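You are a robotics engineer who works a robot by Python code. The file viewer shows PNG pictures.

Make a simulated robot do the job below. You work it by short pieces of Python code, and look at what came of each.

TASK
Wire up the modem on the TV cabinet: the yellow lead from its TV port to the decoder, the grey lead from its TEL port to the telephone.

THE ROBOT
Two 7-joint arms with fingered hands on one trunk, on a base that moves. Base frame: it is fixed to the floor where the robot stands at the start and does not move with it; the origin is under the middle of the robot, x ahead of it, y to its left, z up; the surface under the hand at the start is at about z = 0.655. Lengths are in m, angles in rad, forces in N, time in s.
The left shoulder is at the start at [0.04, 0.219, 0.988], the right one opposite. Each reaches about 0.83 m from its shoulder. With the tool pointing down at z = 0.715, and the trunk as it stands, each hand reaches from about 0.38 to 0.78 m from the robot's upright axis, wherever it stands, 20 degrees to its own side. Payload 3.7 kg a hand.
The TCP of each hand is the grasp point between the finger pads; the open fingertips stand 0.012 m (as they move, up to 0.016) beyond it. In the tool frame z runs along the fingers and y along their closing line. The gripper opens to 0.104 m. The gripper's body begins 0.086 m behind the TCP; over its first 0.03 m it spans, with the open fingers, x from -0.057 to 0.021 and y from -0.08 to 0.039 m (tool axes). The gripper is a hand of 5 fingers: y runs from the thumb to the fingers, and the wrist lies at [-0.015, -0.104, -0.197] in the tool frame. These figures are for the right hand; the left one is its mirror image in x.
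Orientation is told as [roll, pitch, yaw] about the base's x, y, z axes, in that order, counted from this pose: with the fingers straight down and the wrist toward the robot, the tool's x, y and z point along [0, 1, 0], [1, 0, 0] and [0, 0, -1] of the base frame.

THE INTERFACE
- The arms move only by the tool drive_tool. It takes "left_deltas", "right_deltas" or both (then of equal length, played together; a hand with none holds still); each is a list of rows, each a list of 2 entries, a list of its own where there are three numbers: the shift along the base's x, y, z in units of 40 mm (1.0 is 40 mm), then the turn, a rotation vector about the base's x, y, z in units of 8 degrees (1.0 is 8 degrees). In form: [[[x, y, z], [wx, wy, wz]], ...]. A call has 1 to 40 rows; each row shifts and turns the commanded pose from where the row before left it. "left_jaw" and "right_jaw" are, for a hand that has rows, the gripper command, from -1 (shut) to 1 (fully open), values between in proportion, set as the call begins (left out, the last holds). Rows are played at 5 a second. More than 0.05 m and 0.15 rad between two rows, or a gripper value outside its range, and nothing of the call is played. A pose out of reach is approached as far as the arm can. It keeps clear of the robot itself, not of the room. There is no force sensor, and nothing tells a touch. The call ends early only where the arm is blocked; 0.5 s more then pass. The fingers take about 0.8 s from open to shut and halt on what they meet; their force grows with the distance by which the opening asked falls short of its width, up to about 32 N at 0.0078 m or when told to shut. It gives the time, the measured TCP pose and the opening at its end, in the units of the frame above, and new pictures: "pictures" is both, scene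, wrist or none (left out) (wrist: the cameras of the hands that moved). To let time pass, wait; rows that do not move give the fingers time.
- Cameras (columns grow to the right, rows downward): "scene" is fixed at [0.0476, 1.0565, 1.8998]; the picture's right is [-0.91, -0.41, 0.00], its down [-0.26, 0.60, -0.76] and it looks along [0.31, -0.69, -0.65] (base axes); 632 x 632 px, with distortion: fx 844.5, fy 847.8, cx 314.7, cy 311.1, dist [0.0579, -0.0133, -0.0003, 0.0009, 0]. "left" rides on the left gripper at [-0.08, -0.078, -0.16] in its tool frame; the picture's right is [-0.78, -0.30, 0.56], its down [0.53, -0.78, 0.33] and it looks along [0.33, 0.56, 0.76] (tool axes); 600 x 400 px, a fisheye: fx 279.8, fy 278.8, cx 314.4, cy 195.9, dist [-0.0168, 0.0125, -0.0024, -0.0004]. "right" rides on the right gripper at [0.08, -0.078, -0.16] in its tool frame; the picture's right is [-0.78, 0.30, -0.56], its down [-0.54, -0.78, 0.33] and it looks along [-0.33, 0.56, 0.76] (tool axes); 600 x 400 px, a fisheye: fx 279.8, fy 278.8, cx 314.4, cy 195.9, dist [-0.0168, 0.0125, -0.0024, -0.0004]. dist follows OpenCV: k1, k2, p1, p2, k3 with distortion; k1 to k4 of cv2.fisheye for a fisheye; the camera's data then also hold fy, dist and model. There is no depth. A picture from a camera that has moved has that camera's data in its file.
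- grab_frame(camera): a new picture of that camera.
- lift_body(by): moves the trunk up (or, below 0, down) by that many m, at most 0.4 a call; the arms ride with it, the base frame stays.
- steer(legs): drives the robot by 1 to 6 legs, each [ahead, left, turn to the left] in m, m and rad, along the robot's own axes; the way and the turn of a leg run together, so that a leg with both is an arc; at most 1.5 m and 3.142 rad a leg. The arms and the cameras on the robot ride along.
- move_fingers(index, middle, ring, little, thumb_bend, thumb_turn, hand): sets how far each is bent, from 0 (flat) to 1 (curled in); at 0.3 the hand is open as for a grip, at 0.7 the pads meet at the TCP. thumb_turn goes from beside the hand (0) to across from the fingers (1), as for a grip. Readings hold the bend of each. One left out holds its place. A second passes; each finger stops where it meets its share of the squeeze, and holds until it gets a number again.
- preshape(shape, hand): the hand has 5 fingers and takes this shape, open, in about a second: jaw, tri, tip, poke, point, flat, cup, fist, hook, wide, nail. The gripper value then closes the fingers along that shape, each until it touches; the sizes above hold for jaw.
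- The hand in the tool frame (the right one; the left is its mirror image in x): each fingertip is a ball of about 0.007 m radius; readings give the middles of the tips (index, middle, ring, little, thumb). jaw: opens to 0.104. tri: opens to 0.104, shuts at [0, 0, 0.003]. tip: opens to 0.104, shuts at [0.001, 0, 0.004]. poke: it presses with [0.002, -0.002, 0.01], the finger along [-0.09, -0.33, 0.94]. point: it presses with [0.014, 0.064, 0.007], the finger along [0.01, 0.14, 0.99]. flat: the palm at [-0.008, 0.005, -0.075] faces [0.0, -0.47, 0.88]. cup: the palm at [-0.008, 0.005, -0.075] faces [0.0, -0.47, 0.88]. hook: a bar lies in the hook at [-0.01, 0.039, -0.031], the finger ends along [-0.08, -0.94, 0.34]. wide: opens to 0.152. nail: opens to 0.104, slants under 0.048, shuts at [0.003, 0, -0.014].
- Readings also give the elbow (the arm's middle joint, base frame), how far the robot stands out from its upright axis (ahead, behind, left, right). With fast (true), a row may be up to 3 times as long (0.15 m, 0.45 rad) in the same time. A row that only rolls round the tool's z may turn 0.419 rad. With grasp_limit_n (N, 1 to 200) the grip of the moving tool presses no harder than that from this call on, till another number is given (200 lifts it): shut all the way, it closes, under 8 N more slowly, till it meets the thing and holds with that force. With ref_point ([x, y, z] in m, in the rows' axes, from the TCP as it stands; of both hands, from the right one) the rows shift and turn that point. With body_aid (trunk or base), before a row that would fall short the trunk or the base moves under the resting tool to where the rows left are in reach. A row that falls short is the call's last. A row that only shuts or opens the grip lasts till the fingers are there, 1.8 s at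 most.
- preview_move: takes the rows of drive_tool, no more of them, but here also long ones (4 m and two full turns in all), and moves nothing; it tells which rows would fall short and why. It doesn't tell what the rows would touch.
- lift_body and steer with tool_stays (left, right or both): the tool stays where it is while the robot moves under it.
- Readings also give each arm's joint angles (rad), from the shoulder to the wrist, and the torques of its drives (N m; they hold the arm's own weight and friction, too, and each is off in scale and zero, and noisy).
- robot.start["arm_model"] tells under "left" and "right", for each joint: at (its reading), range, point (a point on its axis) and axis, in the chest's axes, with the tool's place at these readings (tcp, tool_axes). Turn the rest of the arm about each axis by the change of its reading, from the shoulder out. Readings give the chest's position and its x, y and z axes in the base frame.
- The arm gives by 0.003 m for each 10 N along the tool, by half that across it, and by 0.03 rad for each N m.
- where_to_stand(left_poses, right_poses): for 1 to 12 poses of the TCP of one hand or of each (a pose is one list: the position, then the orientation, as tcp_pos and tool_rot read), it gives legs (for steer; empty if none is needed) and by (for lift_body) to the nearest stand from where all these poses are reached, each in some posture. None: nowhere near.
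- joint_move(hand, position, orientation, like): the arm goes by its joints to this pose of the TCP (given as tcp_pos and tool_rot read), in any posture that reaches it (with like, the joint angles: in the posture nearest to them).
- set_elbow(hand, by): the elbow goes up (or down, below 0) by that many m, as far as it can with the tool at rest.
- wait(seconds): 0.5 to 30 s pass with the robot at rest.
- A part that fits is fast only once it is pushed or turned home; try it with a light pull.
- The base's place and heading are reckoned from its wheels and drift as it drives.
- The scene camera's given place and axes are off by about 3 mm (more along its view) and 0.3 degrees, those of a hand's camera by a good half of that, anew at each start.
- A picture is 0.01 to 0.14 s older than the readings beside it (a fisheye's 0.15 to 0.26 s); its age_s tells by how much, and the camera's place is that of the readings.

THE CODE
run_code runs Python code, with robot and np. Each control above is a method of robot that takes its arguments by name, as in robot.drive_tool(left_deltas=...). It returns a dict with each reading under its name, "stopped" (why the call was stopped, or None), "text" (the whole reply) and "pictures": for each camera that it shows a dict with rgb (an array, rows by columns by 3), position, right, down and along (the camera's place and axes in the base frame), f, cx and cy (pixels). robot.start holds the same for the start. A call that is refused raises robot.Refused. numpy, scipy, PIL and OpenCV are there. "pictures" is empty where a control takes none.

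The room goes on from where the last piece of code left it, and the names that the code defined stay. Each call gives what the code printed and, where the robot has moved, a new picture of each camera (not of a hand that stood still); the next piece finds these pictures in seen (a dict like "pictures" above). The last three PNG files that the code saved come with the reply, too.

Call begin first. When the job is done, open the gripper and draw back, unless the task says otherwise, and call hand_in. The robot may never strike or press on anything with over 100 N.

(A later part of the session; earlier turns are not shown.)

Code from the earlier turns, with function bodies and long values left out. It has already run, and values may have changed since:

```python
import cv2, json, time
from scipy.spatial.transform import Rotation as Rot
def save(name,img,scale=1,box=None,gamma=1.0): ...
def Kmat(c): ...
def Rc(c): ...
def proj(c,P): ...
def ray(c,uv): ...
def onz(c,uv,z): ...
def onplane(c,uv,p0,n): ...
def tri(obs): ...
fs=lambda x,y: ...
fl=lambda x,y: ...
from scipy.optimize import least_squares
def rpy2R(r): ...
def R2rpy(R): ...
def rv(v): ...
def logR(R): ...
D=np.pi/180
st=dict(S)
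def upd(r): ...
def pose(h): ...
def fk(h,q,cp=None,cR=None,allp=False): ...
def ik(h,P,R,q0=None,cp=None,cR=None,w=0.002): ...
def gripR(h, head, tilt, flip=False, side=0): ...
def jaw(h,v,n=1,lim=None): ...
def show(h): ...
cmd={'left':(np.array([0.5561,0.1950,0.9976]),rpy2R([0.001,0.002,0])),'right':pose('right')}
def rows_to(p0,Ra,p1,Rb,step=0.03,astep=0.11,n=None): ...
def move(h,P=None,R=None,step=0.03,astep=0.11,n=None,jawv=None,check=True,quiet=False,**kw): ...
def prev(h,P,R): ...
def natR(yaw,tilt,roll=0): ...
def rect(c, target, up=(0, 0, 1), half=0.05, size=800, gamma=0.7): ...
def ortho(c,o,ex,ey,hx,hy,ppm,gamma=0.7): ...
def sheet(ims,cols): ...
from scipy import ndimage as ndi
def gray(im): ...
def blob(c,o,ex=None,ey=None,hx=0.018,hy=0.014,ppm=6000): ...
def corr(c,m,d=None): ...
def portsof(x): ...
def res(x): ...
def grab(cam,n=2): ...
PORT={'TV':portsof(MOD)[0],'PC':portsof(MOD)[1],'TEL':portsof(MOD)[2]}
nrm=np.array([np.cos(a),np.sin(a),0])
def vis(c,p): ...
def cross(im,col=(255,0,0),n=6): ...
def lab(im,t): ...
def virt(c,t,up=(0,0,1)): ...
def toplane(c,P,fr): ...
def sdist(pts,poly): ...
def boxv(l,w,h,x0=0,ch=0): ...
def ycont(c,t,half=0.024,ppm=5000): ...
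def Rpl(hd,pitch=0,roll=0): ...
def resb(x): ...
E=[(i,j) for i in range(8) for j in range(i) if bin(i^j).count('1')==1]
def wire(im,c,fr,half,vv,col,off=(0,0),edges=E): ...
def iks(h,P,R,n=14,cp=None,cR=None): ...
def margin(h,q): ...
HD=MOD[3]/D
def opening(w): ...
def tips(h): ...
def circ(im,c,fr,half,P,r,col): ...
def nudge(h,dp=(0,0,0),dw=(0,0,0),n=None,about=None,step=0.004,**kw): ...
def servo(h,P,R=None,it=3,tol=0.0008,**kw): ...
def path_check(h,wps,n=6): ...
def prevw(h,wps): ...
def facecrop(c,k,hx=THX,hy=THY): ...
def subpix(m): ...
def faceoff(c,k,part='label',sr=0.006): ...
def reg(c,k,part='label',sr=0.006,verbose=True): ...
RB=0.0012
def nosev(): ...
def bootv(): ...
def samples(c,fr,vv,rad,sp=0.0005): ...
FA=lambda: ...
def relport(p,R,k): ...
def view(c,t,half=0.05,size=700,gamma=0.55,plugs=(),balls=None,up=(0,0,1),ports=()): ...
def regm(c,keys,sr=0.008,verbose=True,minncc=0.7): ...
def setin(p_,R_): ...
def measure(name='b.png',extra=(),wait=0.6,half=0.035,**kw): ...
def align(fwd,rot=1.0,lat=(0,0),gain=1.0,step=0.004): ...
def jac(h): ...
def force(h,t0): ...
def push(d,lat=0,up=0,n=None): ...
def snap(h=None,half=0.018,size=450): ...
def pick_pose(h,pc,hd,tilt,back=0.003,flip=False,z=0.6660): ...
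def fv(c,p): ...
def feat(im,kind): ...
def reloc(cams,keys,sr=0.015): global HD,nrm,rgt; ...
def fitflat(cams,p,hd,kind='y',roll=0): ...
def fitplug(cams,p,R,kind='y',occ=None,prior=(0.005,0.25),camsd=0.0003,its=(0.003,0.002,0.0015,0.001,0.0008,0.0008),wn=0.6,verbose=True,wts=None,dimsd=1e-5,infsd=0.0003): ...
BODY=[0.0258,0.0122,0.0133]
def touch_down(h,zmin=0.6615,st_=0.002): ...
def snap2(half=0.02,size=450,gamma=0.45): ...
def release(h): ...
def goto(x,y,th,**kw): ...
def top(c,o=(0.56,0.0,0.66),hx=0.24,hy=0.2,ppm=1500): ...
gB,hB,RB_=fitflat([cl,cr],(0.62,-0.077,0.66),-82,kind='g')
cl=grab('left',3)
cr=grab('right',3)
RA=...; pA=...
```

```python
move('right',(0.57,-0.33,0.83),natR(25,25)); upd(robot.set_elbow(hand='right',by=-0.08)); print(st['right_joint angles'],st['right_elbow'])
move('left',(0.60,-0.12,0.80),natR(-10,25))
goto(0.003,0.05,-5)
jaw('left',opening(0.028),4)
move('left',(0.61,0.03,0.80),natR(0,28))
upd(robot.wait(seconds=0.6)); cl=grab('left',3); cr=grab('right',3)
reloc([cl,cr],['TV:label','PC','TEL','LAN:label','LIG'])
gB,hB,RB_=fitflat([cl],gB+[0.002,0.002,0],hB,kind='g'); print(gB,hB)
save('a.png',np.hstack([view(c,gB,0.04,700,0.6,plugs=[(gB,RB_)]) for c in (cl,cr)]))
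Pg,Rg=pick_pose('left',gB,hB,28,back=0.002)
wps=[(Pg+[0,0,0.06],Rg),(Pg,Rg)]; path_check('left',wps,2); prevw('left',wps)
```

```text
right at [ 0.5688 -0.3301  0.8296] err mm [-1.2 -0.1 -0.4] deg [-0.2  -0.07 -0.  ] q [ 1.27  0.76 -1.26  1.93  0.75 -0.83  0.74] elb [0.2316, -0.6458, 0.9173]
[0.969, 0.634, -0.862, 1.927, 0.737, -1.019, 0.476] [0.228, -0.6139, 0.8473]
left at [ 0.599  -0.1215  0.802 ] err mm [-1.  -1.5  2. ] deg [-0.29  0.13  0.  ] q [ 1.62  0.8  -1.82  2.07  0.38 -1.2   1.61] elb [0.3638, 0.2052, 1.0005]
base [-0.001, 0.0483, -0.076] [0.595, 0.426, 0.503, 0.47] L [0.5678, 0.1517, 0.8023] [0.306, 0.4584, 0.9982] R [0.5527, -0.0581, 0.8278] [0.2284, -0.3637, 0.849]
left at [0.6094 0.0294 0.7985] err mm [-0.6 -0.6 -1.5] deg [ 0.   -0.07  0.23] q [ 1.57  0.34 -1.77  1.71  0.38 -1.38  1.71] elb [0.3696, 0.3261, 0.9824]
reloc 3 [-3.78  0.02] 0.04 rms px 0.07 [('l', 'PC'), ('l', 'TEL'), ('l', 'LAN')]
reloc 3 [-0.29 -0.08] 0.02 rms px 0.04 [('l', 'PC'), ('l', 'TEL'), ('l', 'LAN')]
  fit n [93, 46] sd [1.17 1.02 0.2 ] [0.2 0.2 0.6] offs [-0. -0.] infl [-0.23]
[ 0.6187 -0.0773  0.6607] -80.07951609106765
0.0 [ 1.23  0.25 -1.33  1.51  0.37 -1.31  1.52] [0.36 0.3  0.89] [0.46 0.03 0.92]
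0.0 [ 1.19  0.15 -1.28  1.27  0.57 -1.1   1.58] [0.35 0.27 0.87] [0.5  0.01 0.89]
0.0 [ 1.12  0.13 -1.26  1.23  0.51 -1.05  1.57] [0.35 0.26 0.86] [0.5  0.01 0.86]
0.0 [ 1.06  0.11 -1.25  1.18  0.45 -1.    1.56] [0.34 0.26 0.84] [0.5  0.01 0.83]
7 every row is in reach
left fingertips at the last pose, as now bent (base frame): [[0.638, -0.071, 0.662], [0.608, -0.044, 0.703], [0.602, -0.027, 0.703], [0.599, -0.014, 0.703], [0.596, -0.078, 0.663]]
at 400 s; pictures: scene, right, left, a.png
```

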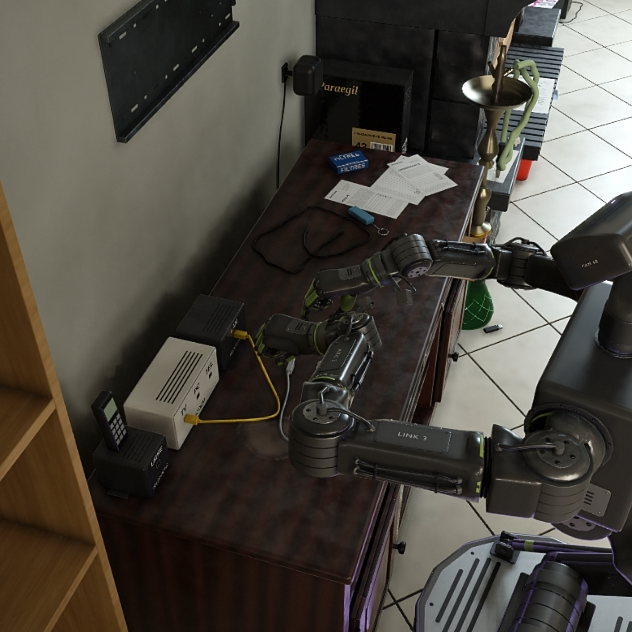

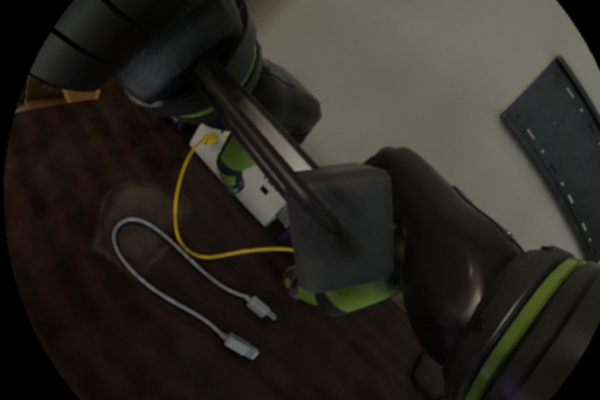

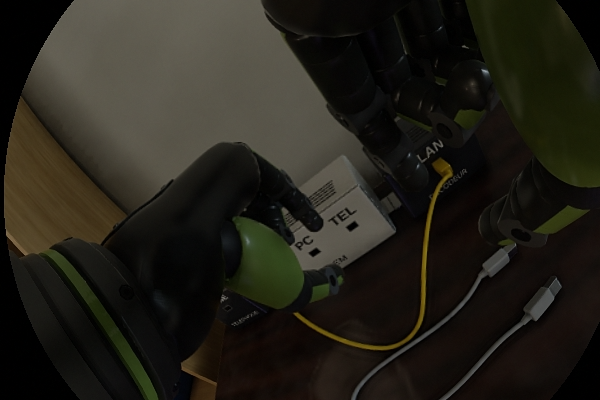

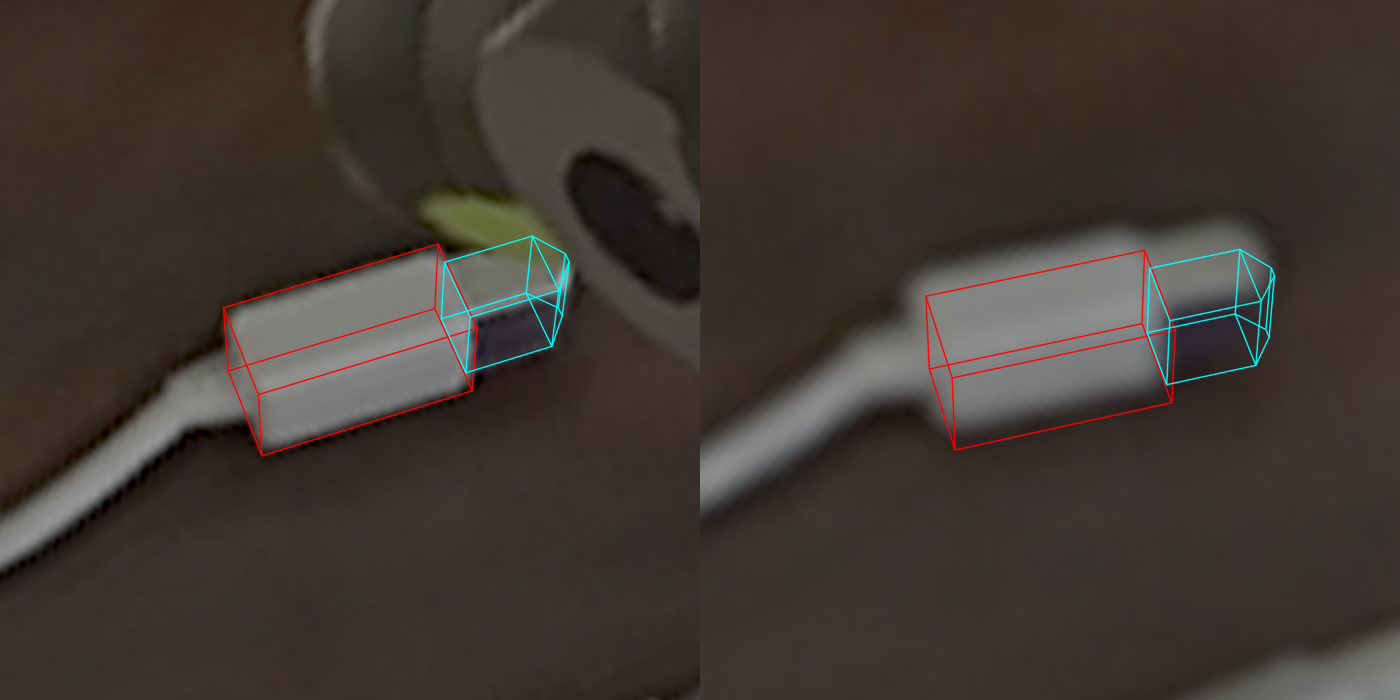

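```python
def spheres(h,P,R):
    s_=1 if h=='right' else -1
    L_=[((0,0,0),0.025),((-0.02,0.015,-0.04),0.04),((-0.015,-0.02,-0.08),0.05),((-0.015,-0.06,-0.13),0.045),((-0.015,-0.104,-0.197),0.055),((0.085,-0.083,-0.17),0.025),((0.04,-0.095,-0.185),0.018)]
    return [(np.array(P)+R@np.array([s_*c[0],c[1],c[2]]),r) for c,r in L_]
def clear(PL,RL,PR,RR): return min(np.linalg.norm(a_-b_)-r1-r2 for a_,r1 in spheres('left',PL,RL) for b_,r2 in spheres('right',PR,RR))
print('now',clear(*pose('left'),*pose('right')))
move('right',cmd['right'][0]+[0,-0.10,0.01],step=0.015); move('right',(0.55,-0.33,0.84),natR(20,25))
print(clear(Pg,Rg,*pose('right')))
move('left',Pg+[0,0,0.06],Rg); move('left',Pg+[0,0,0.02],Rg,step=0.012)
upd(robot.wait(seconds=0.6)); cl=grab('left',3)
gB,hB,RB_=fitflat([cl],gB,hB,kind='g'); print(gB,hB); show('left')
save('a.png',view(cl,gB,0.04,plugs=[(gB,RB_)],balls=tips('left')[[0,4]]))
```

```text
now -0.002838686806456457
right at [ 0.5518 -0.1564  0.8376] err mm [-0.9  1.7 -0.2] deg [ 0.16  0.03 -0.04] q [ 0.94  0.88 -0.78  1.89  1.03 -0.88  0.26] elb [0.1826, -0.4212, 0.8773]
right at [ 0.5475 -0.3286  0.84  ] err mm [-2.5  1.4  0. ] deg [ 0.2  -0.09  0.24] q [ 0.82  1.18 -0.65  1.71  1.41 -0.72 -0.08] elb [0.1078, -0.4691, 0.9118]
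0.19613030553057795
left at [ 0.6173 -0.0743  0.7244] err mm [-0.8 -0.6 -1.6] deg [-0.12 -0.08  0.39] q [ 1.35  0.18 -1.55  1.28  0.7  -1.    1.76] elb [0.3669, 0.2752, 0.9228]
left at [ 0.6185 -0.0734  0.6837] err mm [ 0.4  0.3 -2.3] deg [ 0.02 -0.23  0.28] q [ 1.28  0.16 -1.58  1.23  0.63 -0.92  1.79] elb [0.3607, 0.2722, 0.9024]
  fit n [94, 43] sd [1.07 1.02 0.2 ] [0.2 0.2 0.5] offs [0. 0.] infl [-0.28]
[ 0.6189 -0.0769  0.6607] -79.83320596345949
left tip w 0.0261 bend [0.59, 0.93, 0.95, 0.96, 0.6, 1.0] 
   tips [[-0.0001, 0.0205, 0.0036], [0.0085, -0.0046, -0.0471], [0.0251, -0.0075, -0.0557], [0.0362, -0.0081, -0.0617], [-0.0004, -0.0225, 0.0031]]
at 408 s; pictures: scene, right, left, a.png
```

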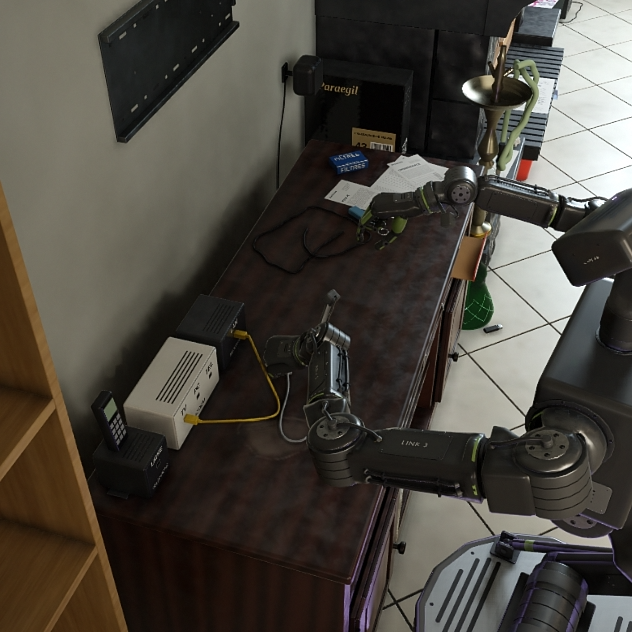

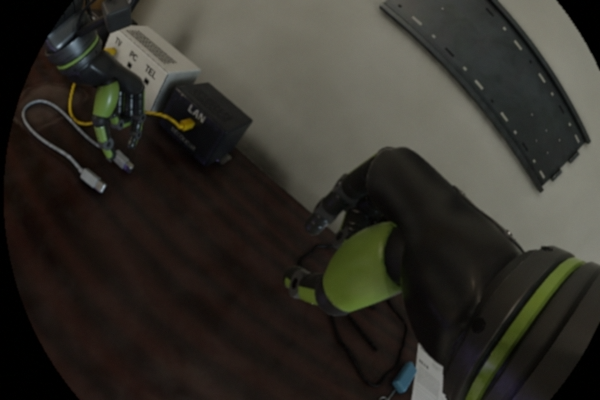

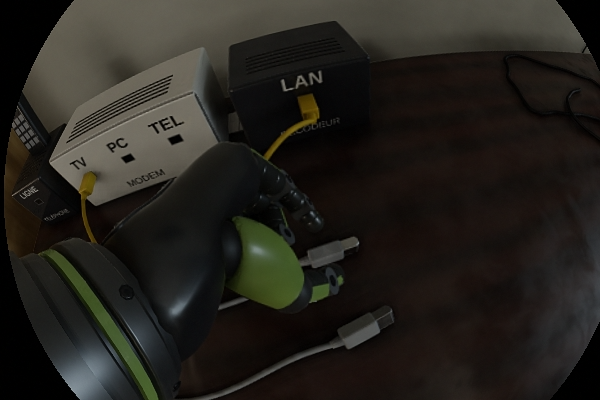

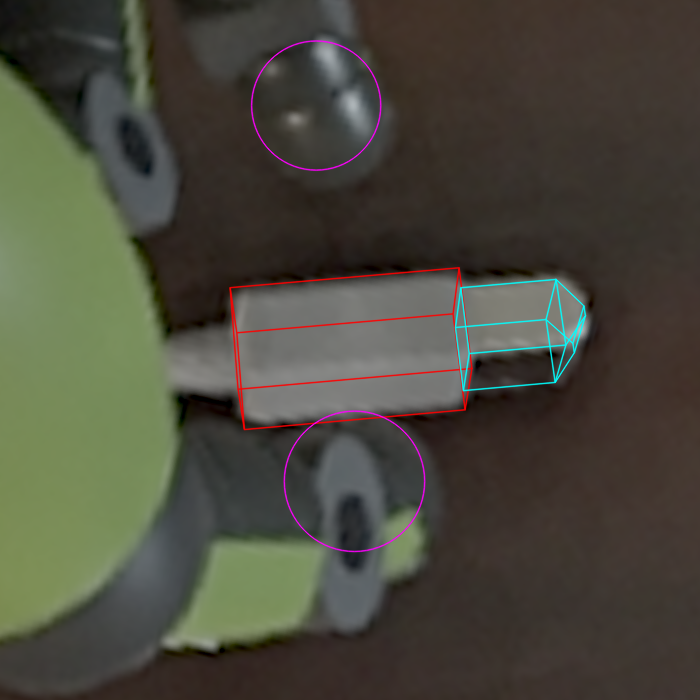

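```python
Pg,Rg=pick_pose('left',gB,hB,28,back=0.002)
move('left',Pg+[0,0,0.006],Rg,step=0.005); servo('left',Pg+[0,0,0.005],Rg,it=1); touch_down('left'); nudge('left',(0,0,0.002))
c0=grab('left',3)
jaw('left',-1,7,lim=16); upd(robot.wait(seconds=0.5)); show('left'); pk=pose('left')
nudge('left',(0,0,0.03),step=0.005); upd(robot.wait(seconds=0.6)); cl=grab('left',3); show('left')
pc=gB+pose('left')[0]-pk[0]
def inhand(cl,p,R,kind='g',name=None):
    Rt=pose('left')[1]
    p_,R_=fitplug([cl],p,R,kind=kind,occ=[(tips('left')[4],0.0095)],prior=(0.002,0.1),verbose=False)
    print('  in hand: pos',np.round(Rt.T@(p_-pose('left')[0])*1e3,1),'axis',np.round(Rt.T@R_[:,0],3),'tips',st['left_fingertips'][0],st['left_fingertips'][4])
    return p_,R_
p_,R_=inhand(cl,pc,RB_)
G={'h':'left','k':'LIG','kind':'g','keys':{'left':['LIG','TV:label'],'right':['LIG:label','TV:label','PC']}}; setin(p_,R_)
save('a.png',np.hstack([view(c0,gB,0.035,plugs=[(gB,RB_)]),view(cl,pc,0.035,plugs=[(p_,R_)],balls=tips('left')[[0,4]])]))
```

```text
left at [ 0.6167 -0.0735  0.6705] err mm [-1.6 -0.2 -1.5] deg [ 0.   -0.12 -0.08] q [ 1.25  0.16 -1.58  1.2   0.61 -0.9   1.79] elb [0.3587, 0.2706, 0.8928]
servo left [ 0.6193 -0.0754  0.6715] err [ 1.  -2.1  0.5] cmd-off [1.6 0.2 1.5]
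  cmd 0.6705 z 0.6698 F [ 1.4 -1.1 -1.7]
  cmd 0.6685 z 0.6683 F [ 1.7 -1.6 -2.1]
  cmd 0.6665 z 0.6675 F [ 0.9 -0.4 -3.6]
  cmd 0.6645 z 0.6673 F [ 3.5 -3.4 -7.2]
  cmd 0.6625 z 0.6671 F [  4.7  -4.4 -10.4]
left tip w 0.0022 bend [0.68, 0.99, 1.0, 1.0, 0.66, 1.0] 
   tips [[-0.0009, 0.0061, 0.0038], [0.0075, -0.0037, -0.0566], [0.025, -0.0061, -0.0635], [0.0359, -0.0073, -0.0691], [-0.002, -0.0143, 0.0044]]
left tip w 0.0016 bend [0.66, 1.0, 1.0, 1.0, 0.67, 1.0] 
   tips [[-0.0006, 0.0083, 0.0054], [0.0071, -0.0028, -0.0598], [0.0253, -0.0044, -0.0659], [0.0357, -0.0051, -0.071], [-0.0015, -0.0135, 0.004]]
  in hand: pos [-1.8 -1.5  8.4] axis [-0.869  0.019  0.494] tips [-0.0006, 0.0083, 0.0054] [-0.0015, -0.0135, 0.004]
at 418 s; pictures: scene, left, a.png
```

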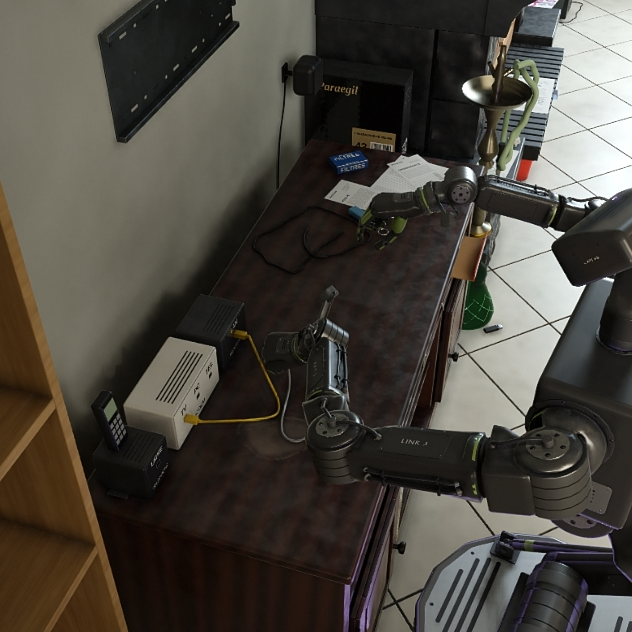

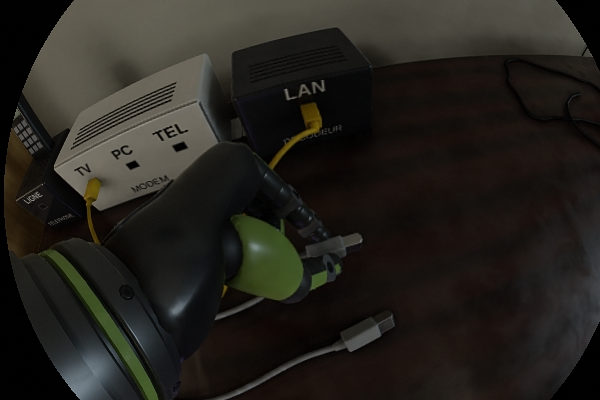

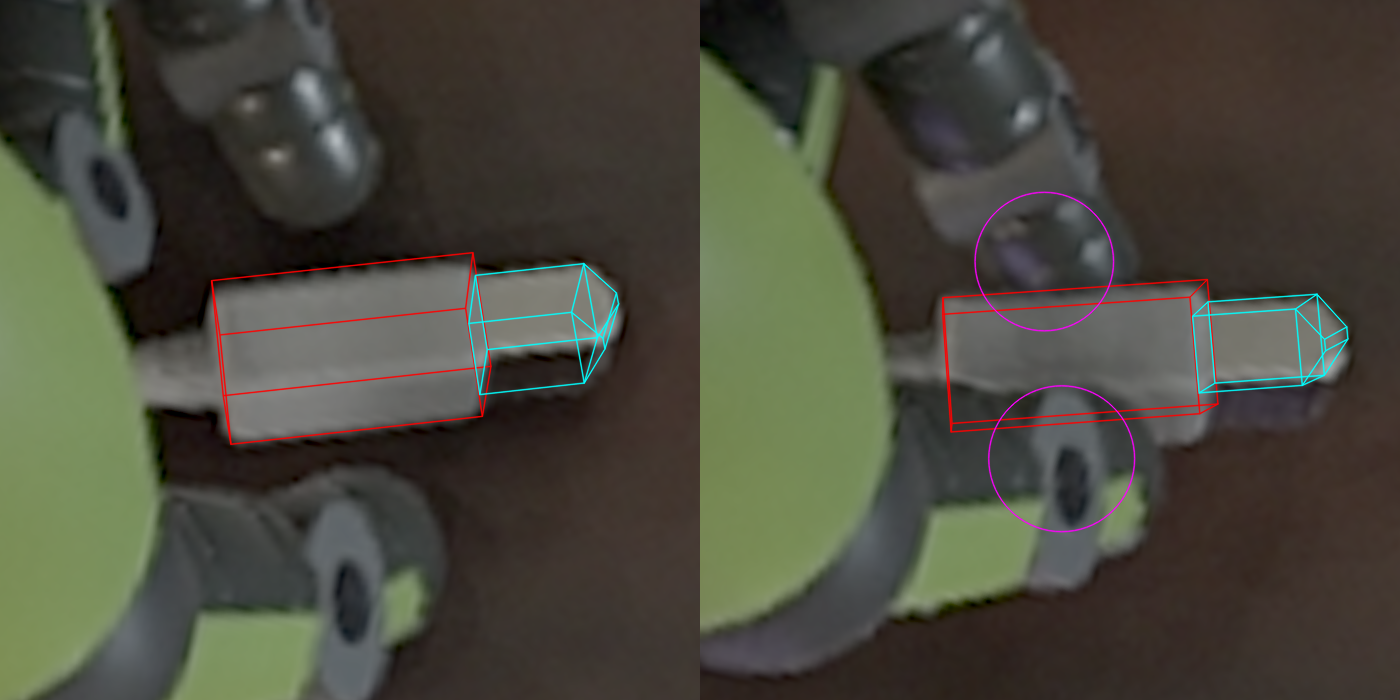

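```python
def inhand(cl,p=None,R=None,kind='g'):
    P,Rt=pose('left')
    if p is None: p,R=P+Rt@G['pin'],Rt@G['Rin']
    p_,R_=fitplug([cl],p,R,kind=kind,occ=[(tips('left')[4],0.0095)],prior=(0.002,0.03),verbose=False,its=(0.0015,0.001,0.0008))
    print('  in hand: pos',np.round(Rt.T@(p_-P)*1e3,1),'axis',np.round(Rt.T@R_[:,0],3),'tips',st['left_fingertips'][0],st['left_fingertips'][4])
    return p_,R_
Rt=pose('left')[1]
p_,R_=inhand(cl,pc+Rt@[0,-0.0035,0],rv([0,0,-2*D])@RB_); setin(p_,R_)
def handview(cl,size=400):
    P,Rt=pose('left'); return view(cl,P+Rt@G['pin'],0.035,size,plugs=[(P+Rt@G['pin'],Rt@G['Rin'])],up=tuple(Rt[:,1]))
def skew(h='left'): t=st[h+'_fingertips']; return t[4][0]-t[0][0]
ims=[handview(cl)]; scs=[]
wps=[((0.615,-0.05,0.745),gripR('left',-70,28)),((0.615,0.04,0.76),gripR('left',-42,28,side=-10)),((0.615,0.13,0.765),gripR('left',-15,28,side=-35))]
prevw('left',wps)
for P,R in wps:
    move('left',P,R,step=0.012,astep=0.06); cl=grab('left',2); ims.append(handview(cl)); scs.append(cv2.resize(grab('scene')['rgb'][280:520,130:370],None,fx=2.2,fy=2.2,interpolation=cv2.INTER_CUBIC)); print('skew',skew())
    if abs(skew())>0.004: break
save('a.png',np.hstack(ims)); save('b.png',np.hstack(scs),gamma=0.6)
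```

```text
in hand: pos [-1.9 -3.7  7.3] axis [-0.888 -0.012  0.459] tips [-0.0006, 0.0083, 0.0054] [-0.0015, -0.0135, 0.004]
11 every row is in reach
left fingertips at the last pose, as now bent (base frame): [[0.619, 0.134, 0.757], [0.588, 0.164, 0.805], [0.569, 0.167, 0.805], [0.556, 0.168, 0.805], [0.614, 0.117, 0.77]]
left at [ 0.6149 -0.0504  0.7445] err mm [-0.1 -0.4 -0.5] deg [0.11 0.16 0.23] q [ 1.38  0.21 -1.55  1.37  0.66 -1.17  1.94] elb [0.3698, 0.2838, 0.934]
skew -0.0012000000000000001
left at [0.6146 0.039  0.7603] err mm [-0.4 -1.   0.3] deg [ 0.11  0.25 -0.03] q [ 1.38  0.33 -1.44  1.48  0.75 -1.5   2.26] elb [0.3641, 0.3247, 0.9338]
skew -0.0012000000000000001
left at [0.6146 0.1322 0.7644] err mm [-0.4  2.2 -0.6] deg [ 0.05  0.21 -0.04] q [ 1.25  0.57 -1.19  1.53  0.98 -1.52  2.55] elb [0.3359, 0.3974, 0.9124]
skew -0.0012000000000000001
at 424 s; pictures: scene, left, a.png, b.png
```

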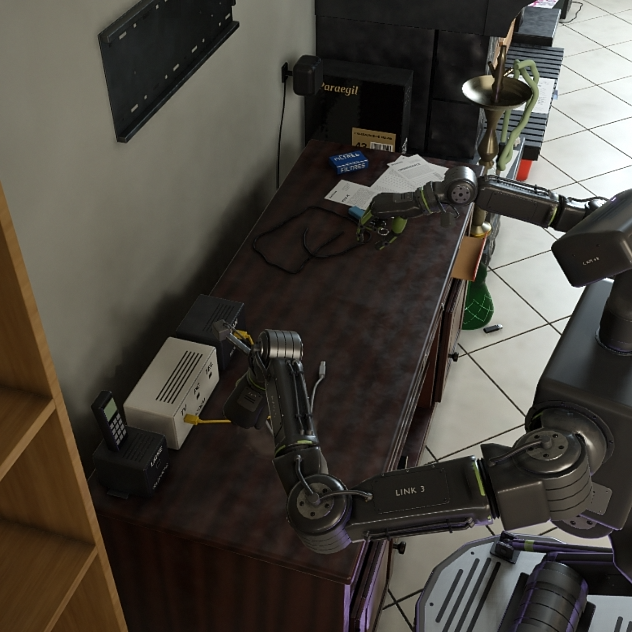

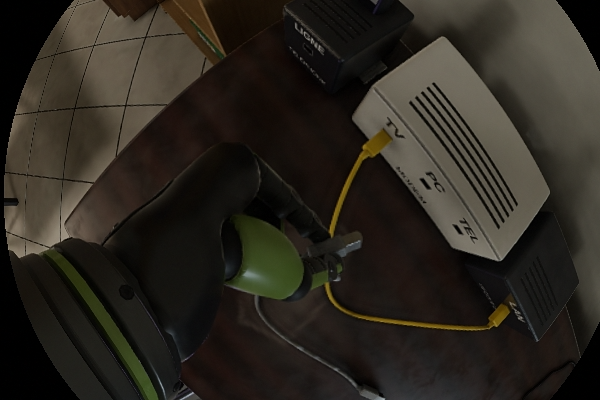

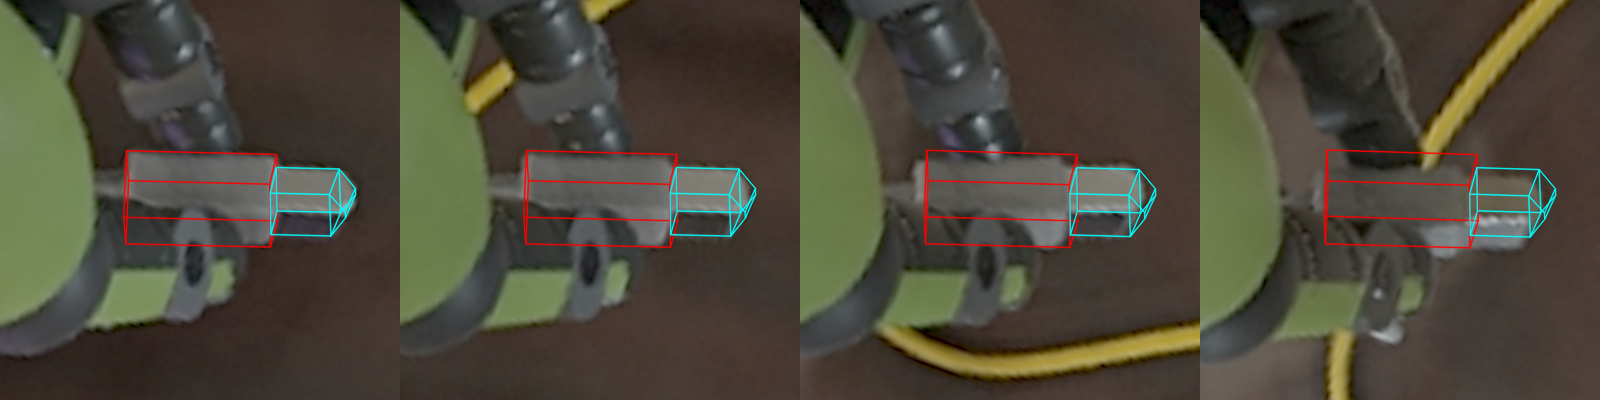

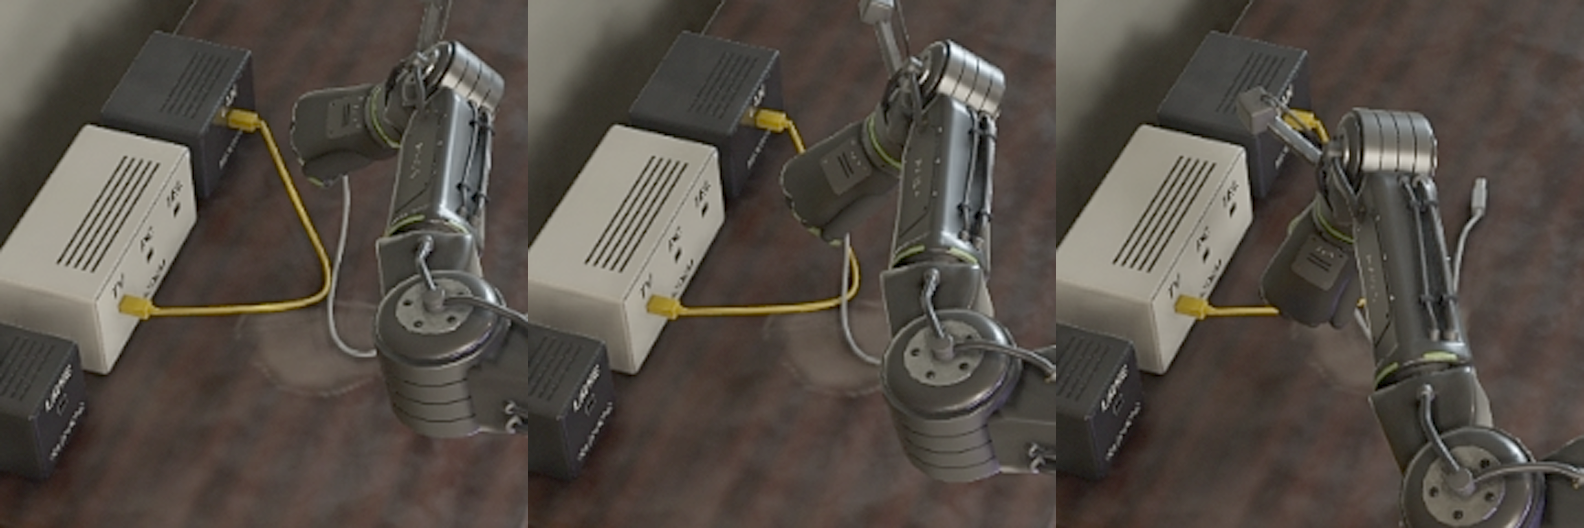

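```python
upd(robot.wait(seconds=0.5)); ims=[handview(grab('left',2))]; show('left'); scs=[]
wps=[((0.62,0.20,0.755),gripR('left',0,28,side=-62)),(PORT['LIG']-nrm*0.075+[0,0,0.03],gripR('left',HD,28,side=-90))]
prevw('left',wps); path_check('left',wps+[(PORT['LIG']-nrm*0.005,wps[1][1])],2)
for P,R in wps:
    move('left',P,R,step=0.012,astep=0.06); upd(robot.wait(seconds=0.5)); cl=grab('left',2); ims.append(handview(cl)); scs.append(cv2.resize(grab('scene')['rgb'][300:540,110:350],None,fx=2.5,fy=2.5,interpolation=cv2.INTER_CUBIC)); print('skew',skew())
    if abs(skew())>0.004: break
save('a.png',np.hstack(ims)); save('b.png',np.hstack(scs),gamma=0.6); show('left')
```

```text
left tip w 0.0009 bend [0.67, 1.0, 1.0, 1.0, 0.68, 1.0] 
   tips [[-0.0006, 0.0083, 0.0054], [0.0071, -0.0028, -0.0598], [0.0253, -0.0044, -0.0659], [0.0357, -0.0051, -0.071], [-0.0018, -0.0142, 0.0044]]
8 every row is in reach
left fingertips at the last pose, as now bent (base frame): [[0.638, 0.27, 0.728], [0.594, 0.317, 0.738], [0.576, 0.314, 0.74], [0.564, 0.311, 0.741], [0.638, 0.271, 0.75]]
0.0 [ 1.04  0.65 -0.91  1.56  1.   -1.46  2.55] [0.3  0.42 0.87] [0.52 0.23 0.95]
0.0 [ 0.83  0.67 -0.61  1.56  1.05 -1.41  2.53] [0.27 0.43 0.83] [0.51 0.3  0.93]
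0.0 [ 0.68  0.73 -0.46  1.47  1.25 -1.23  2.41] [0.24 0.45 0.82] [0.51 0.37 0.89]
0.0 [ 0.61  0.78 -0.43  1.32  1.58 -1.06  2.22] [0.22 0.47 0.81] [0.51 0.43 0.84]
0.0 [ 0.72  0.67 -0.42  1.08  1.55 -1.11  2.09] [0.25 0.44 0.81] [0.55 0.43 0.83]
0.0 [ 0.86  0.55 -0.38  0.77  1.5  -1.15  1.91] [0.29 0.4  0.83] [0.58 0.44 0.81]
left at [0.62   0.2006 0.7558] err mm [0.  0.6 0.8] deg [0.18 0.1  0.23] q [ 1.03  0.82 -0.97  1.57  1.23 -1.21  2.64] elb [0.2754, 0.468, 0.8861]
skew -0.0012000000000000001
left at [0.6346 0.2737 0.7348] err mm [-0.4  0.8 -0.7] deg [-0.16  0.35  0.43] q [ 0.72  0.9  -0.69  1.33  1.76 -0.92  2.22] elb [0.2258, 0.4949, 0.8455]
skew -0.0007
left tip w 0.0019 bend [0.67, 1.0, 1.0, 1.0, 0.68, 1.0] 
   tips [[-0.0006, 0.0083, 0.0054], [0.0071, -0.0028, -0.0598], [0.0253, -0.0044, -0.0659], [0.0357, -0.0051, -0.071], [-0.0013, -0.0137, 0.0045]]
at 431 s; pictures: scene, left, a.png, b.png
```

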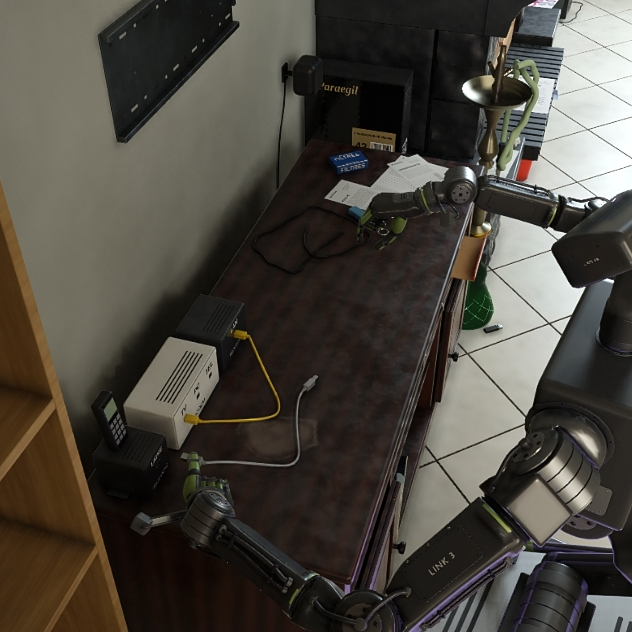

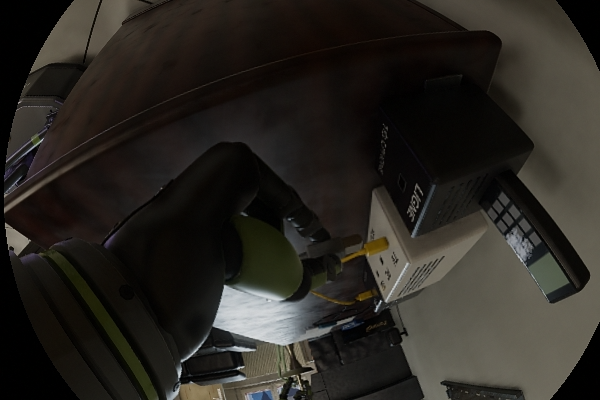

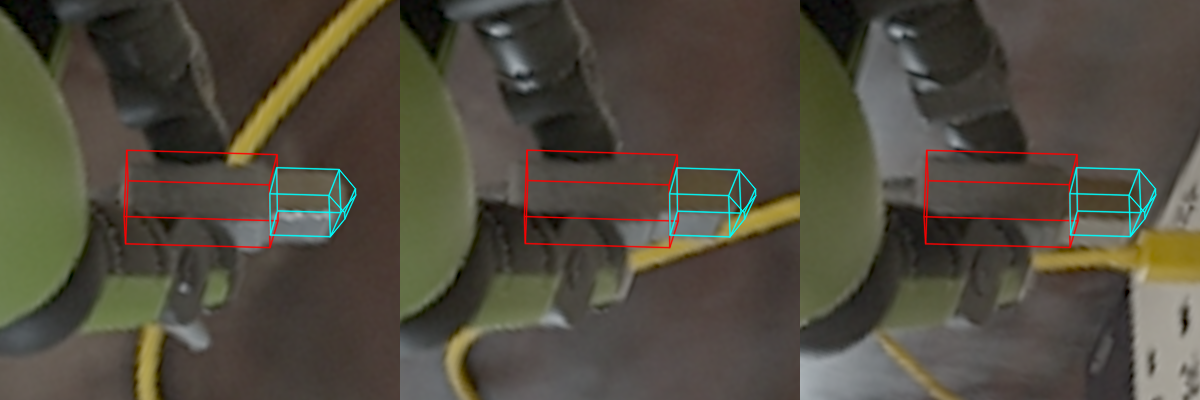

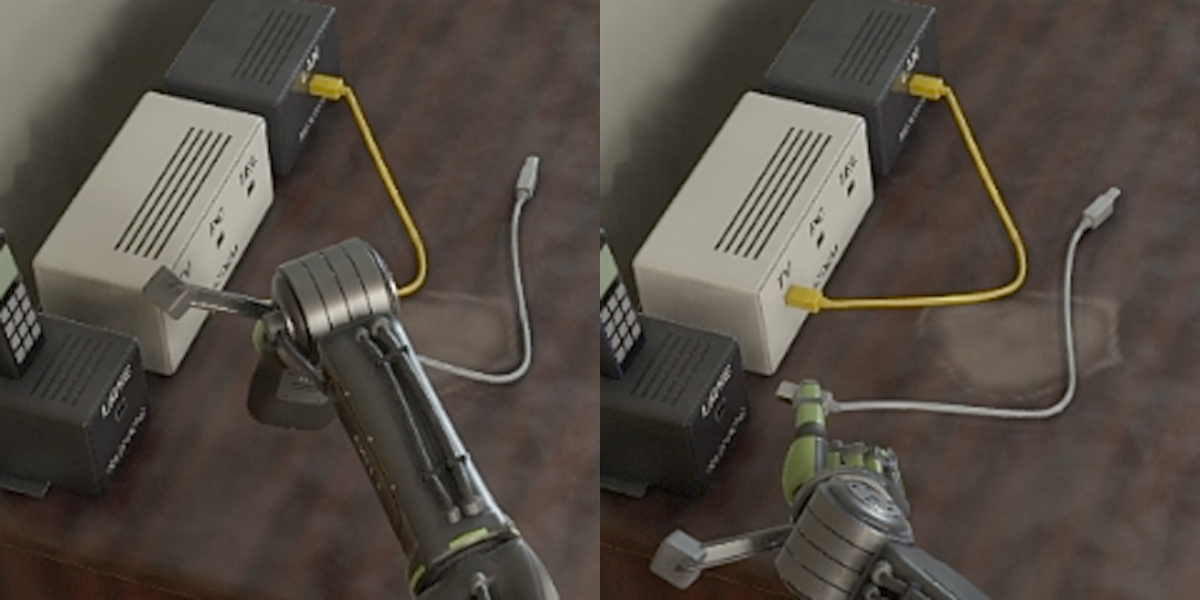

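```python
wps=[((0.60,-0.05,0.84),natR(25,28)),((0.675,0.175,0.785),natR(27,33))]
print([round(clear(*pose('left'),P,R),3) for P,R in wps],clear(PORT['LIG']-nrm*0.015,cmd['left'][1],*wps[1])); prevw('right',wps)
for P,R in wps: move('right',P,R)
move('left',PORT['LIG']-nrm*0.052+[0,0,0.006],step=0.008)
upd(robot.wait(seconds=0.6)); cl=grab('left',4); cr=grab('right',4)
reloc([cr],['TV:label','PC','TEL','LIG:label'])
clr=regm(cl,['LIG','TV:label']); crr=regm(cr,G['keys']['right'])
pc=pose('left')[0]+nrm*0.02
save('a.png',np.hstack([view(c,pc,0.045,ports=[PORT['LIG']],gamma=0.45) for c in (clr,crr)]))
```

```text
[np.float64(0.292), np.float64(0.068)] 0.0827443218267454
15 every row is in reach
right fingertips at the last pose, as now bent (base frame): [[0.691, 0.185, 0.794], [0.652, 0.155, 0.823], [0.652, 0.137, 0.827], [0.653, 0.124, 0.833], [0.659, 0.169, 0.772]]
right at [ 0.5997 -0.049   0.8414] err mm [-0.3  1.   1.4] deg [-0.11  0.12 -0.1 ] q [ 1.    0.52 -0.86  1.78  0.62 -0.99  0.49] elb [0.252, -0.3375, 0.8473]
right at [0.6767 0.1753 0.7866] err mm [1.7 0.3 1.6] deg [-0.12 -0.19 -0.14] q [ 1.13 -0.1  -1.14  1.02  0.23 -0.64  0.77] elb [0.3153, -0.1453, 0.8705]
left at [0.6579 0.2767 0.7102] err mm [ 0.1  1.3 -1.3] deg [-0.12  0.24  0.32] q [ 0.75  0.81 -0.7   1.16  1.76 -0.94  2.11] elb [0.2411, 0.47, 0.8393]
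reloc 2 [ 1.36 -0.97] -0.06 rms px 0.17 [('r', 'TEL'), ('r', 'LIG')]
reloc 2 [0.05 0.05] -0.04 rms px 0.2 [('r', 'TEL'), ('r', 'LIG')]
  regm left t [ 1.29 -0.57 -2.27] r [0.04 0.02 0.24] [('LIG', 0.92, [-0.0, 0.0]), ('TV:label', 0.75, [0.2, -0.1])]
  regm right t [-0.01 -0.24 -0.15] r [-0.01  0.   -0.  ] [('LIG:label', 0.93, [0.0, 0.0])]
at 438 s; pictures: scene, right, left, a.png
```

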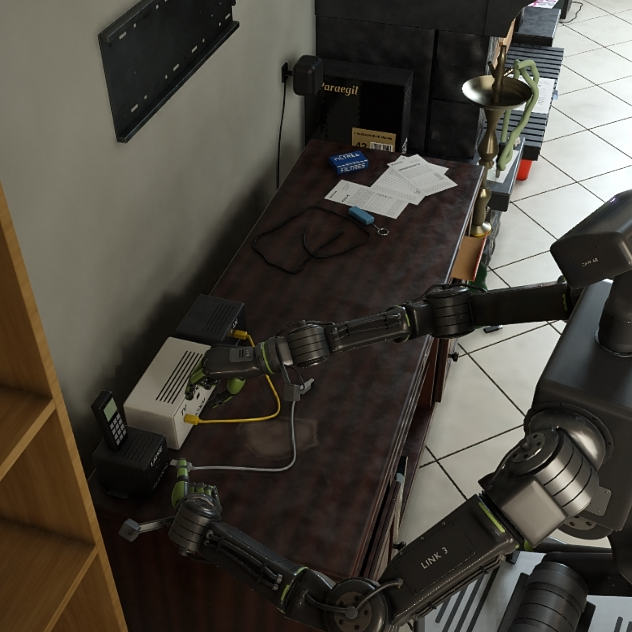

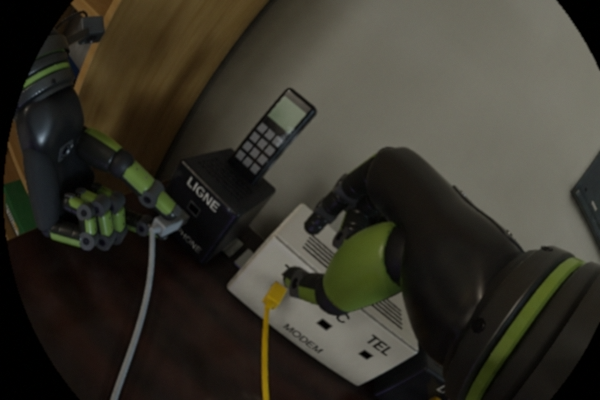

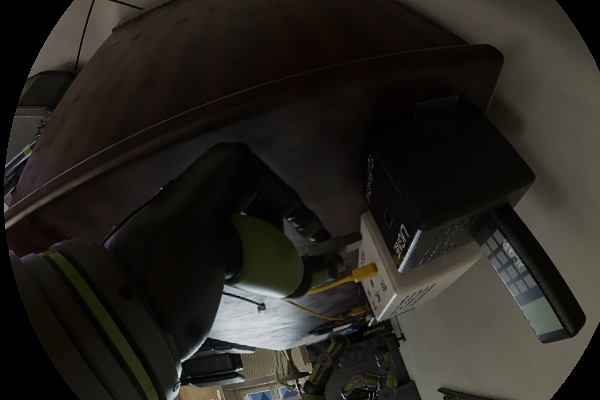

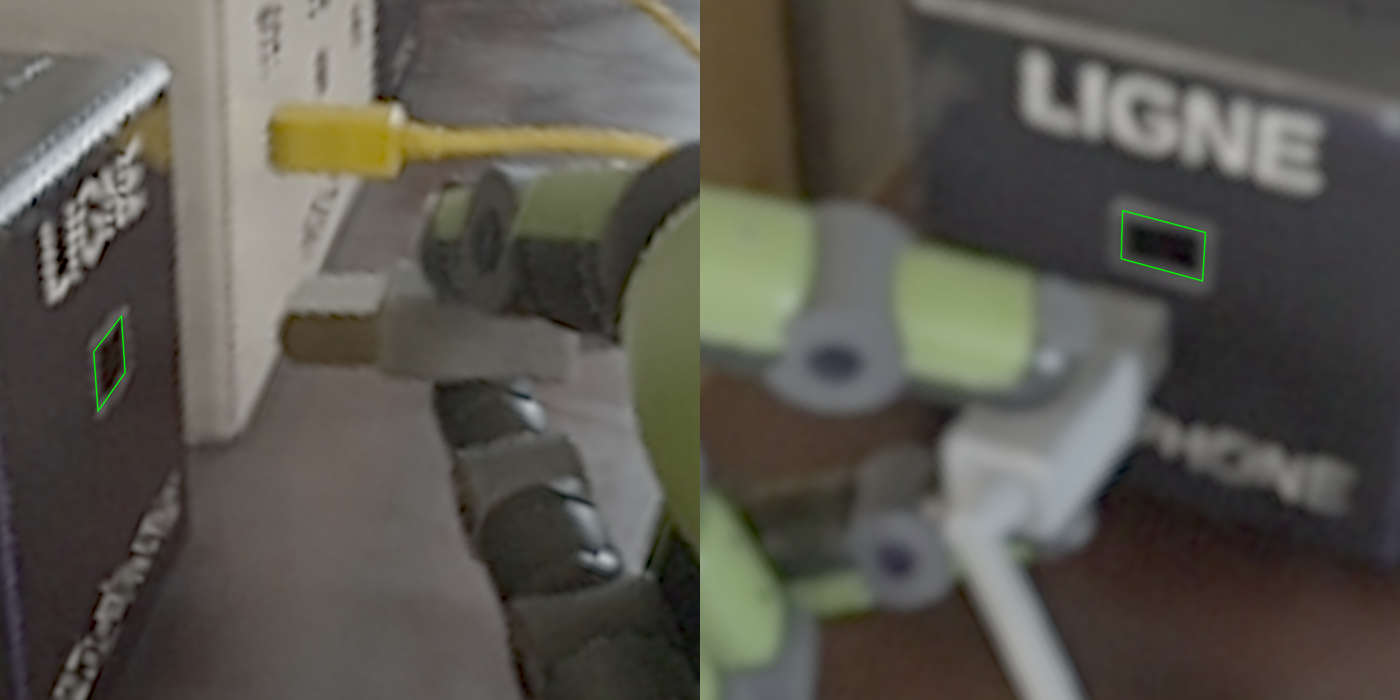

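```python
def inner_edges(c,p,R,vv):
    # edges of a box (first 8 vertices) whose two faces both face the camera
    lo,hi=vv[:8].min(0),vv[:8].max(0); cam=(c['position']-p)@R; out=[]
    for i,j in E:
        ax=np.argmax(np.abs(vv[i]-vv[j])); ok=True
        for a_ in range(3):
            if a_==ax: continue
            s_=1 if vv[i][a_]>(lo[a_]+hi[a_])/2 else -1
            ok&=(cam[a_]-vv[i][a_])*s_>0.2*np.linalg.norm(cam)
        if ok: out.append((i,j,ax))
    return out
def fitgrey(cams,p,R,occ=None,prior=(0.004,0.08),camsd=0.0003,its=(0.002,0.0015,0.001,0.0008,0.0007),wn=1.0,verbose=True,infsd=0.0002,kind=None):
    half,ppm=0.04,8000; p=np.array(p,float); p0,Rs=p.copy(),R.copy(); nc=len(cams); y=np.zeros(3*nc)
    frs=[virt(c,p,(0.1,0.2,1)) for c in cams]; IM=[cv2.GaussianBlur(ortho(c,f[0],f[1],f[2],half,half,ppm,0.6).astype(np.float32),(0,0),2.5) for c,f in zip(cams,frs)]
    nv=nosev(); VV0=[boxv(*(np.array(BODY)-2*RB)),nv,boxv(*(np.array(BODY)-0.6*RB))]
    for sr in its:
        ob=[]; offs=y[:2*nc].reshape(-1,2); inf=y[2*nc:]
        for ci,(c,fr) in enumerate(zip(cams,frs)):
            qn=toplane(c,p+nv@R.T,fr); qb=toplane(c,p+boxv(*BODY)@R.T,fr); qo=toplane(c,p+bootv()@R.T,fr)
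            for part in range(4):
                if part in(1,3) and wn==0: continue
                vi=[0,1,2,1][part]; vv=VV0[vi]; rad=RB if part==0 else 0; fi=1 if part<2 else 0
                if part<2: sm,q=samples(c,fr,p+vv@R.T,rad)
                else:
                    q=toplane(c,p+vv@R.T,fr); sm=[]
                    for i,j,ax in inner_edges(c,p,R,vv):
                        if part==3 and ax!=0: continue
                        e=q[j]-q[i]; l=np.linalg.norm(e); m=int((l-0.002)/0.0005)
                        sm+=[(i,j,(0.001+(k+.5)/m*(l-0.002))/l,e[1]/l,-e[0]/l) for k in range(max(m,0))]
                    if not sm: continue
                    sm=np.array(sm)
                i_,j_=sm[:,0].astype(int),sm[:,1].astype(int); n_=sm[:,3:]
                pt=q[i_]*(1-sm[:,2:3])+q[j_]*sm[:,2:3]+n_*(rad+fi*inf[ci])
                keep=sdist(pt,qo)>0.0005
                if part in(1,3): keep&=sdist(pt,qb)>0.0008
                for b,rr in (occ or []): keep&=np.linalg.norm(pt-toplane(c,b,fr)[0],axis=1)>rr
                ts=np.arange(-sr,sr+1e-9,0.000125); X=(pt[:,None,:]-offs[ci]+ts[None,:,None]*n_[:,None,:]+half)*ppm-.5
                gr=np.sqrt(np.mean([np.gradient(ndi.map_coordinates(IM[ci][...,ch],[X[...,1],X[...,0]],order=1,mode='nearest'),axis=1)**2 for ch in range(3)],0))*8
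                gw=np.sqrt(gr)*np.exp(-0.5*(ts/(1.2*sr))**2); k=gw.argmax(1); gm=gr[np.arange(len(k)),k]; keep&=(k>0)&(k<len(ts)-1)&(gm>5)
                w=np.clip(gm/20,0,1)*[1,wn,0.6,0.7*wn][part]; tgt=pt-offs[ci]+ts[k][:,None]*n_
                ob.append((ci,vi,rad,fi,i_[keep],j_[keep],sm[keep,2:3],n_[keep],tgt[keep],w[keep]))
        def f(x):
            pp=p+x[:3]; RR=rv(x[3:6])@R; o=x[6:6+2*nc].reshape(-1,2); inf=x[6+2*nc:]; r=[]; VV=[pp+v@RR.T for v in VV0]
            for ci,vi,rad,fi,i_,j_,s_,n_,tgt,w in ob:
                q=toplane(cams[ci],VV[vi],frs[ci]); d=((q[i_]*(1-s_)+q[j_]*s_-o[ci]-tgt)*n_).sum(1)+rad+fi*inf[ci]
                k_=max(sr/3,0.0003); r.append(w*np.sign(d)*np.sqrt(np.log1p((d/k_)**2))*k_/0.0005)
            return np.r_[np.concatenate(r),(pp-p0)/prior[0],logR(RR@Rs.T)/prior[1],o.ravel()/camsd,inf/infsd]
        s=least_squares(f,np.r_[np.zeros(6),y],x_scale=np.r_[[1e-3]*3,[.03]*3,[1e-3]*y.size],max_nfev=25)
        p=p+s.x[:3]; R=rv(s.x[3:6])@R; y=s.x[6:]
    if verbose: print('  fit n',[len(o[4]) for o in ob],'offs',np.round(y[:2*nc]*1e3,1),'infl',np.round(y[2*nc:]*1e3,2))
    return p,R
def measure(name='b.png',wait=0.6,half=0.03,vb=False,**kw):
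    h=G['h']
    if wait: upd(robot.wait(seconds=wait))
    cs=[regm(grab(n,4),G['keys'][n],verbose=vb) for n in ('left','right')]
    p,Rt=pose(h); G['cs']=cs; th=tips(h)[4]
    p_,R_=fitgrey(cs,p+Rt@G['pin'],Rt@G['Rin'],occ=[(th+[0,0,-0.001],0.009),(th-Rt[:,2]*0.01-Rt[:,1]*0.006,0.01)],**kw)
    print('  in-hand change mm',np.round((Rt.T@(p_-p)-G['pin'])*1e3,1),'deg',np.round(logR(Rt.T@R_@G['Rin'].T)/D,1),'lag',np.round((p-cmd[h][0])@FA()*1e3,1),'skew',round(skew(h),4))
    setin(p_,R_); d=relport(p_,R_,G['k'])
    save(name,np.vstack([np.hstack([view(c,p_+nrm*0.012,half,600,0.45,plugs=pl,ports=po) for c in cs]) for pl,po in (([(p_,R_)],[PORT[G['k']]]),([],[]))]))
    return d
G['pin']=G['pin']+pose('left')[1].T@(np.array([0,0,-0.002])-nrm*0.001)
measure(wait=0,vb=True); measure(wait=0)
```

```text
regm left t [ 1.3  -0.58 -2.27] r [0.05 0.02 0.24] [('LIG', 0.92, [-0.0, 0.0]), ('TV:label', 0.75, [0.2, -0.1])]
  regm right t [-0.01 -0.24 -0.15] r [-0.01  0.   -0.  ] [('LIG:label', 0.93, [0.0, 0.0])]
  fit n [73, 53, 14, 17, 66, 34, 60, 6] offs [-0.  -0.1 -0.1  0.1] infl [-0.08  0.47]
  in-hand change mm [ 1.  -0.8  1. ] deg [ 2.6  1.8 -5.5] lag [ 0.6  1.4 -1. ] skew -0.0014
LIG tip fwd/left/up mm [-22.87  -4.78   5.95] yaw -0.8 pitch(up) -3.3 roll -4.6
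  fit n [72, 53, 14, 17, 63, 34, 60, 6] offs [-0.  -0.1 -0.1  0.1] infl [-0.09  0.46]
  in-hand change mm [ 0.  -0.   0.1] deg [ 0.2 -0.  -0.2] lag [ 0.6  1.4 -1. ] skew -0.0014
LIG tip fwd/left/up mm [-22.85  -4.84   5.92] yaw -0.8 pitch(up) -3.4 roll -4.9
at 438 s; pictures: b.png
```

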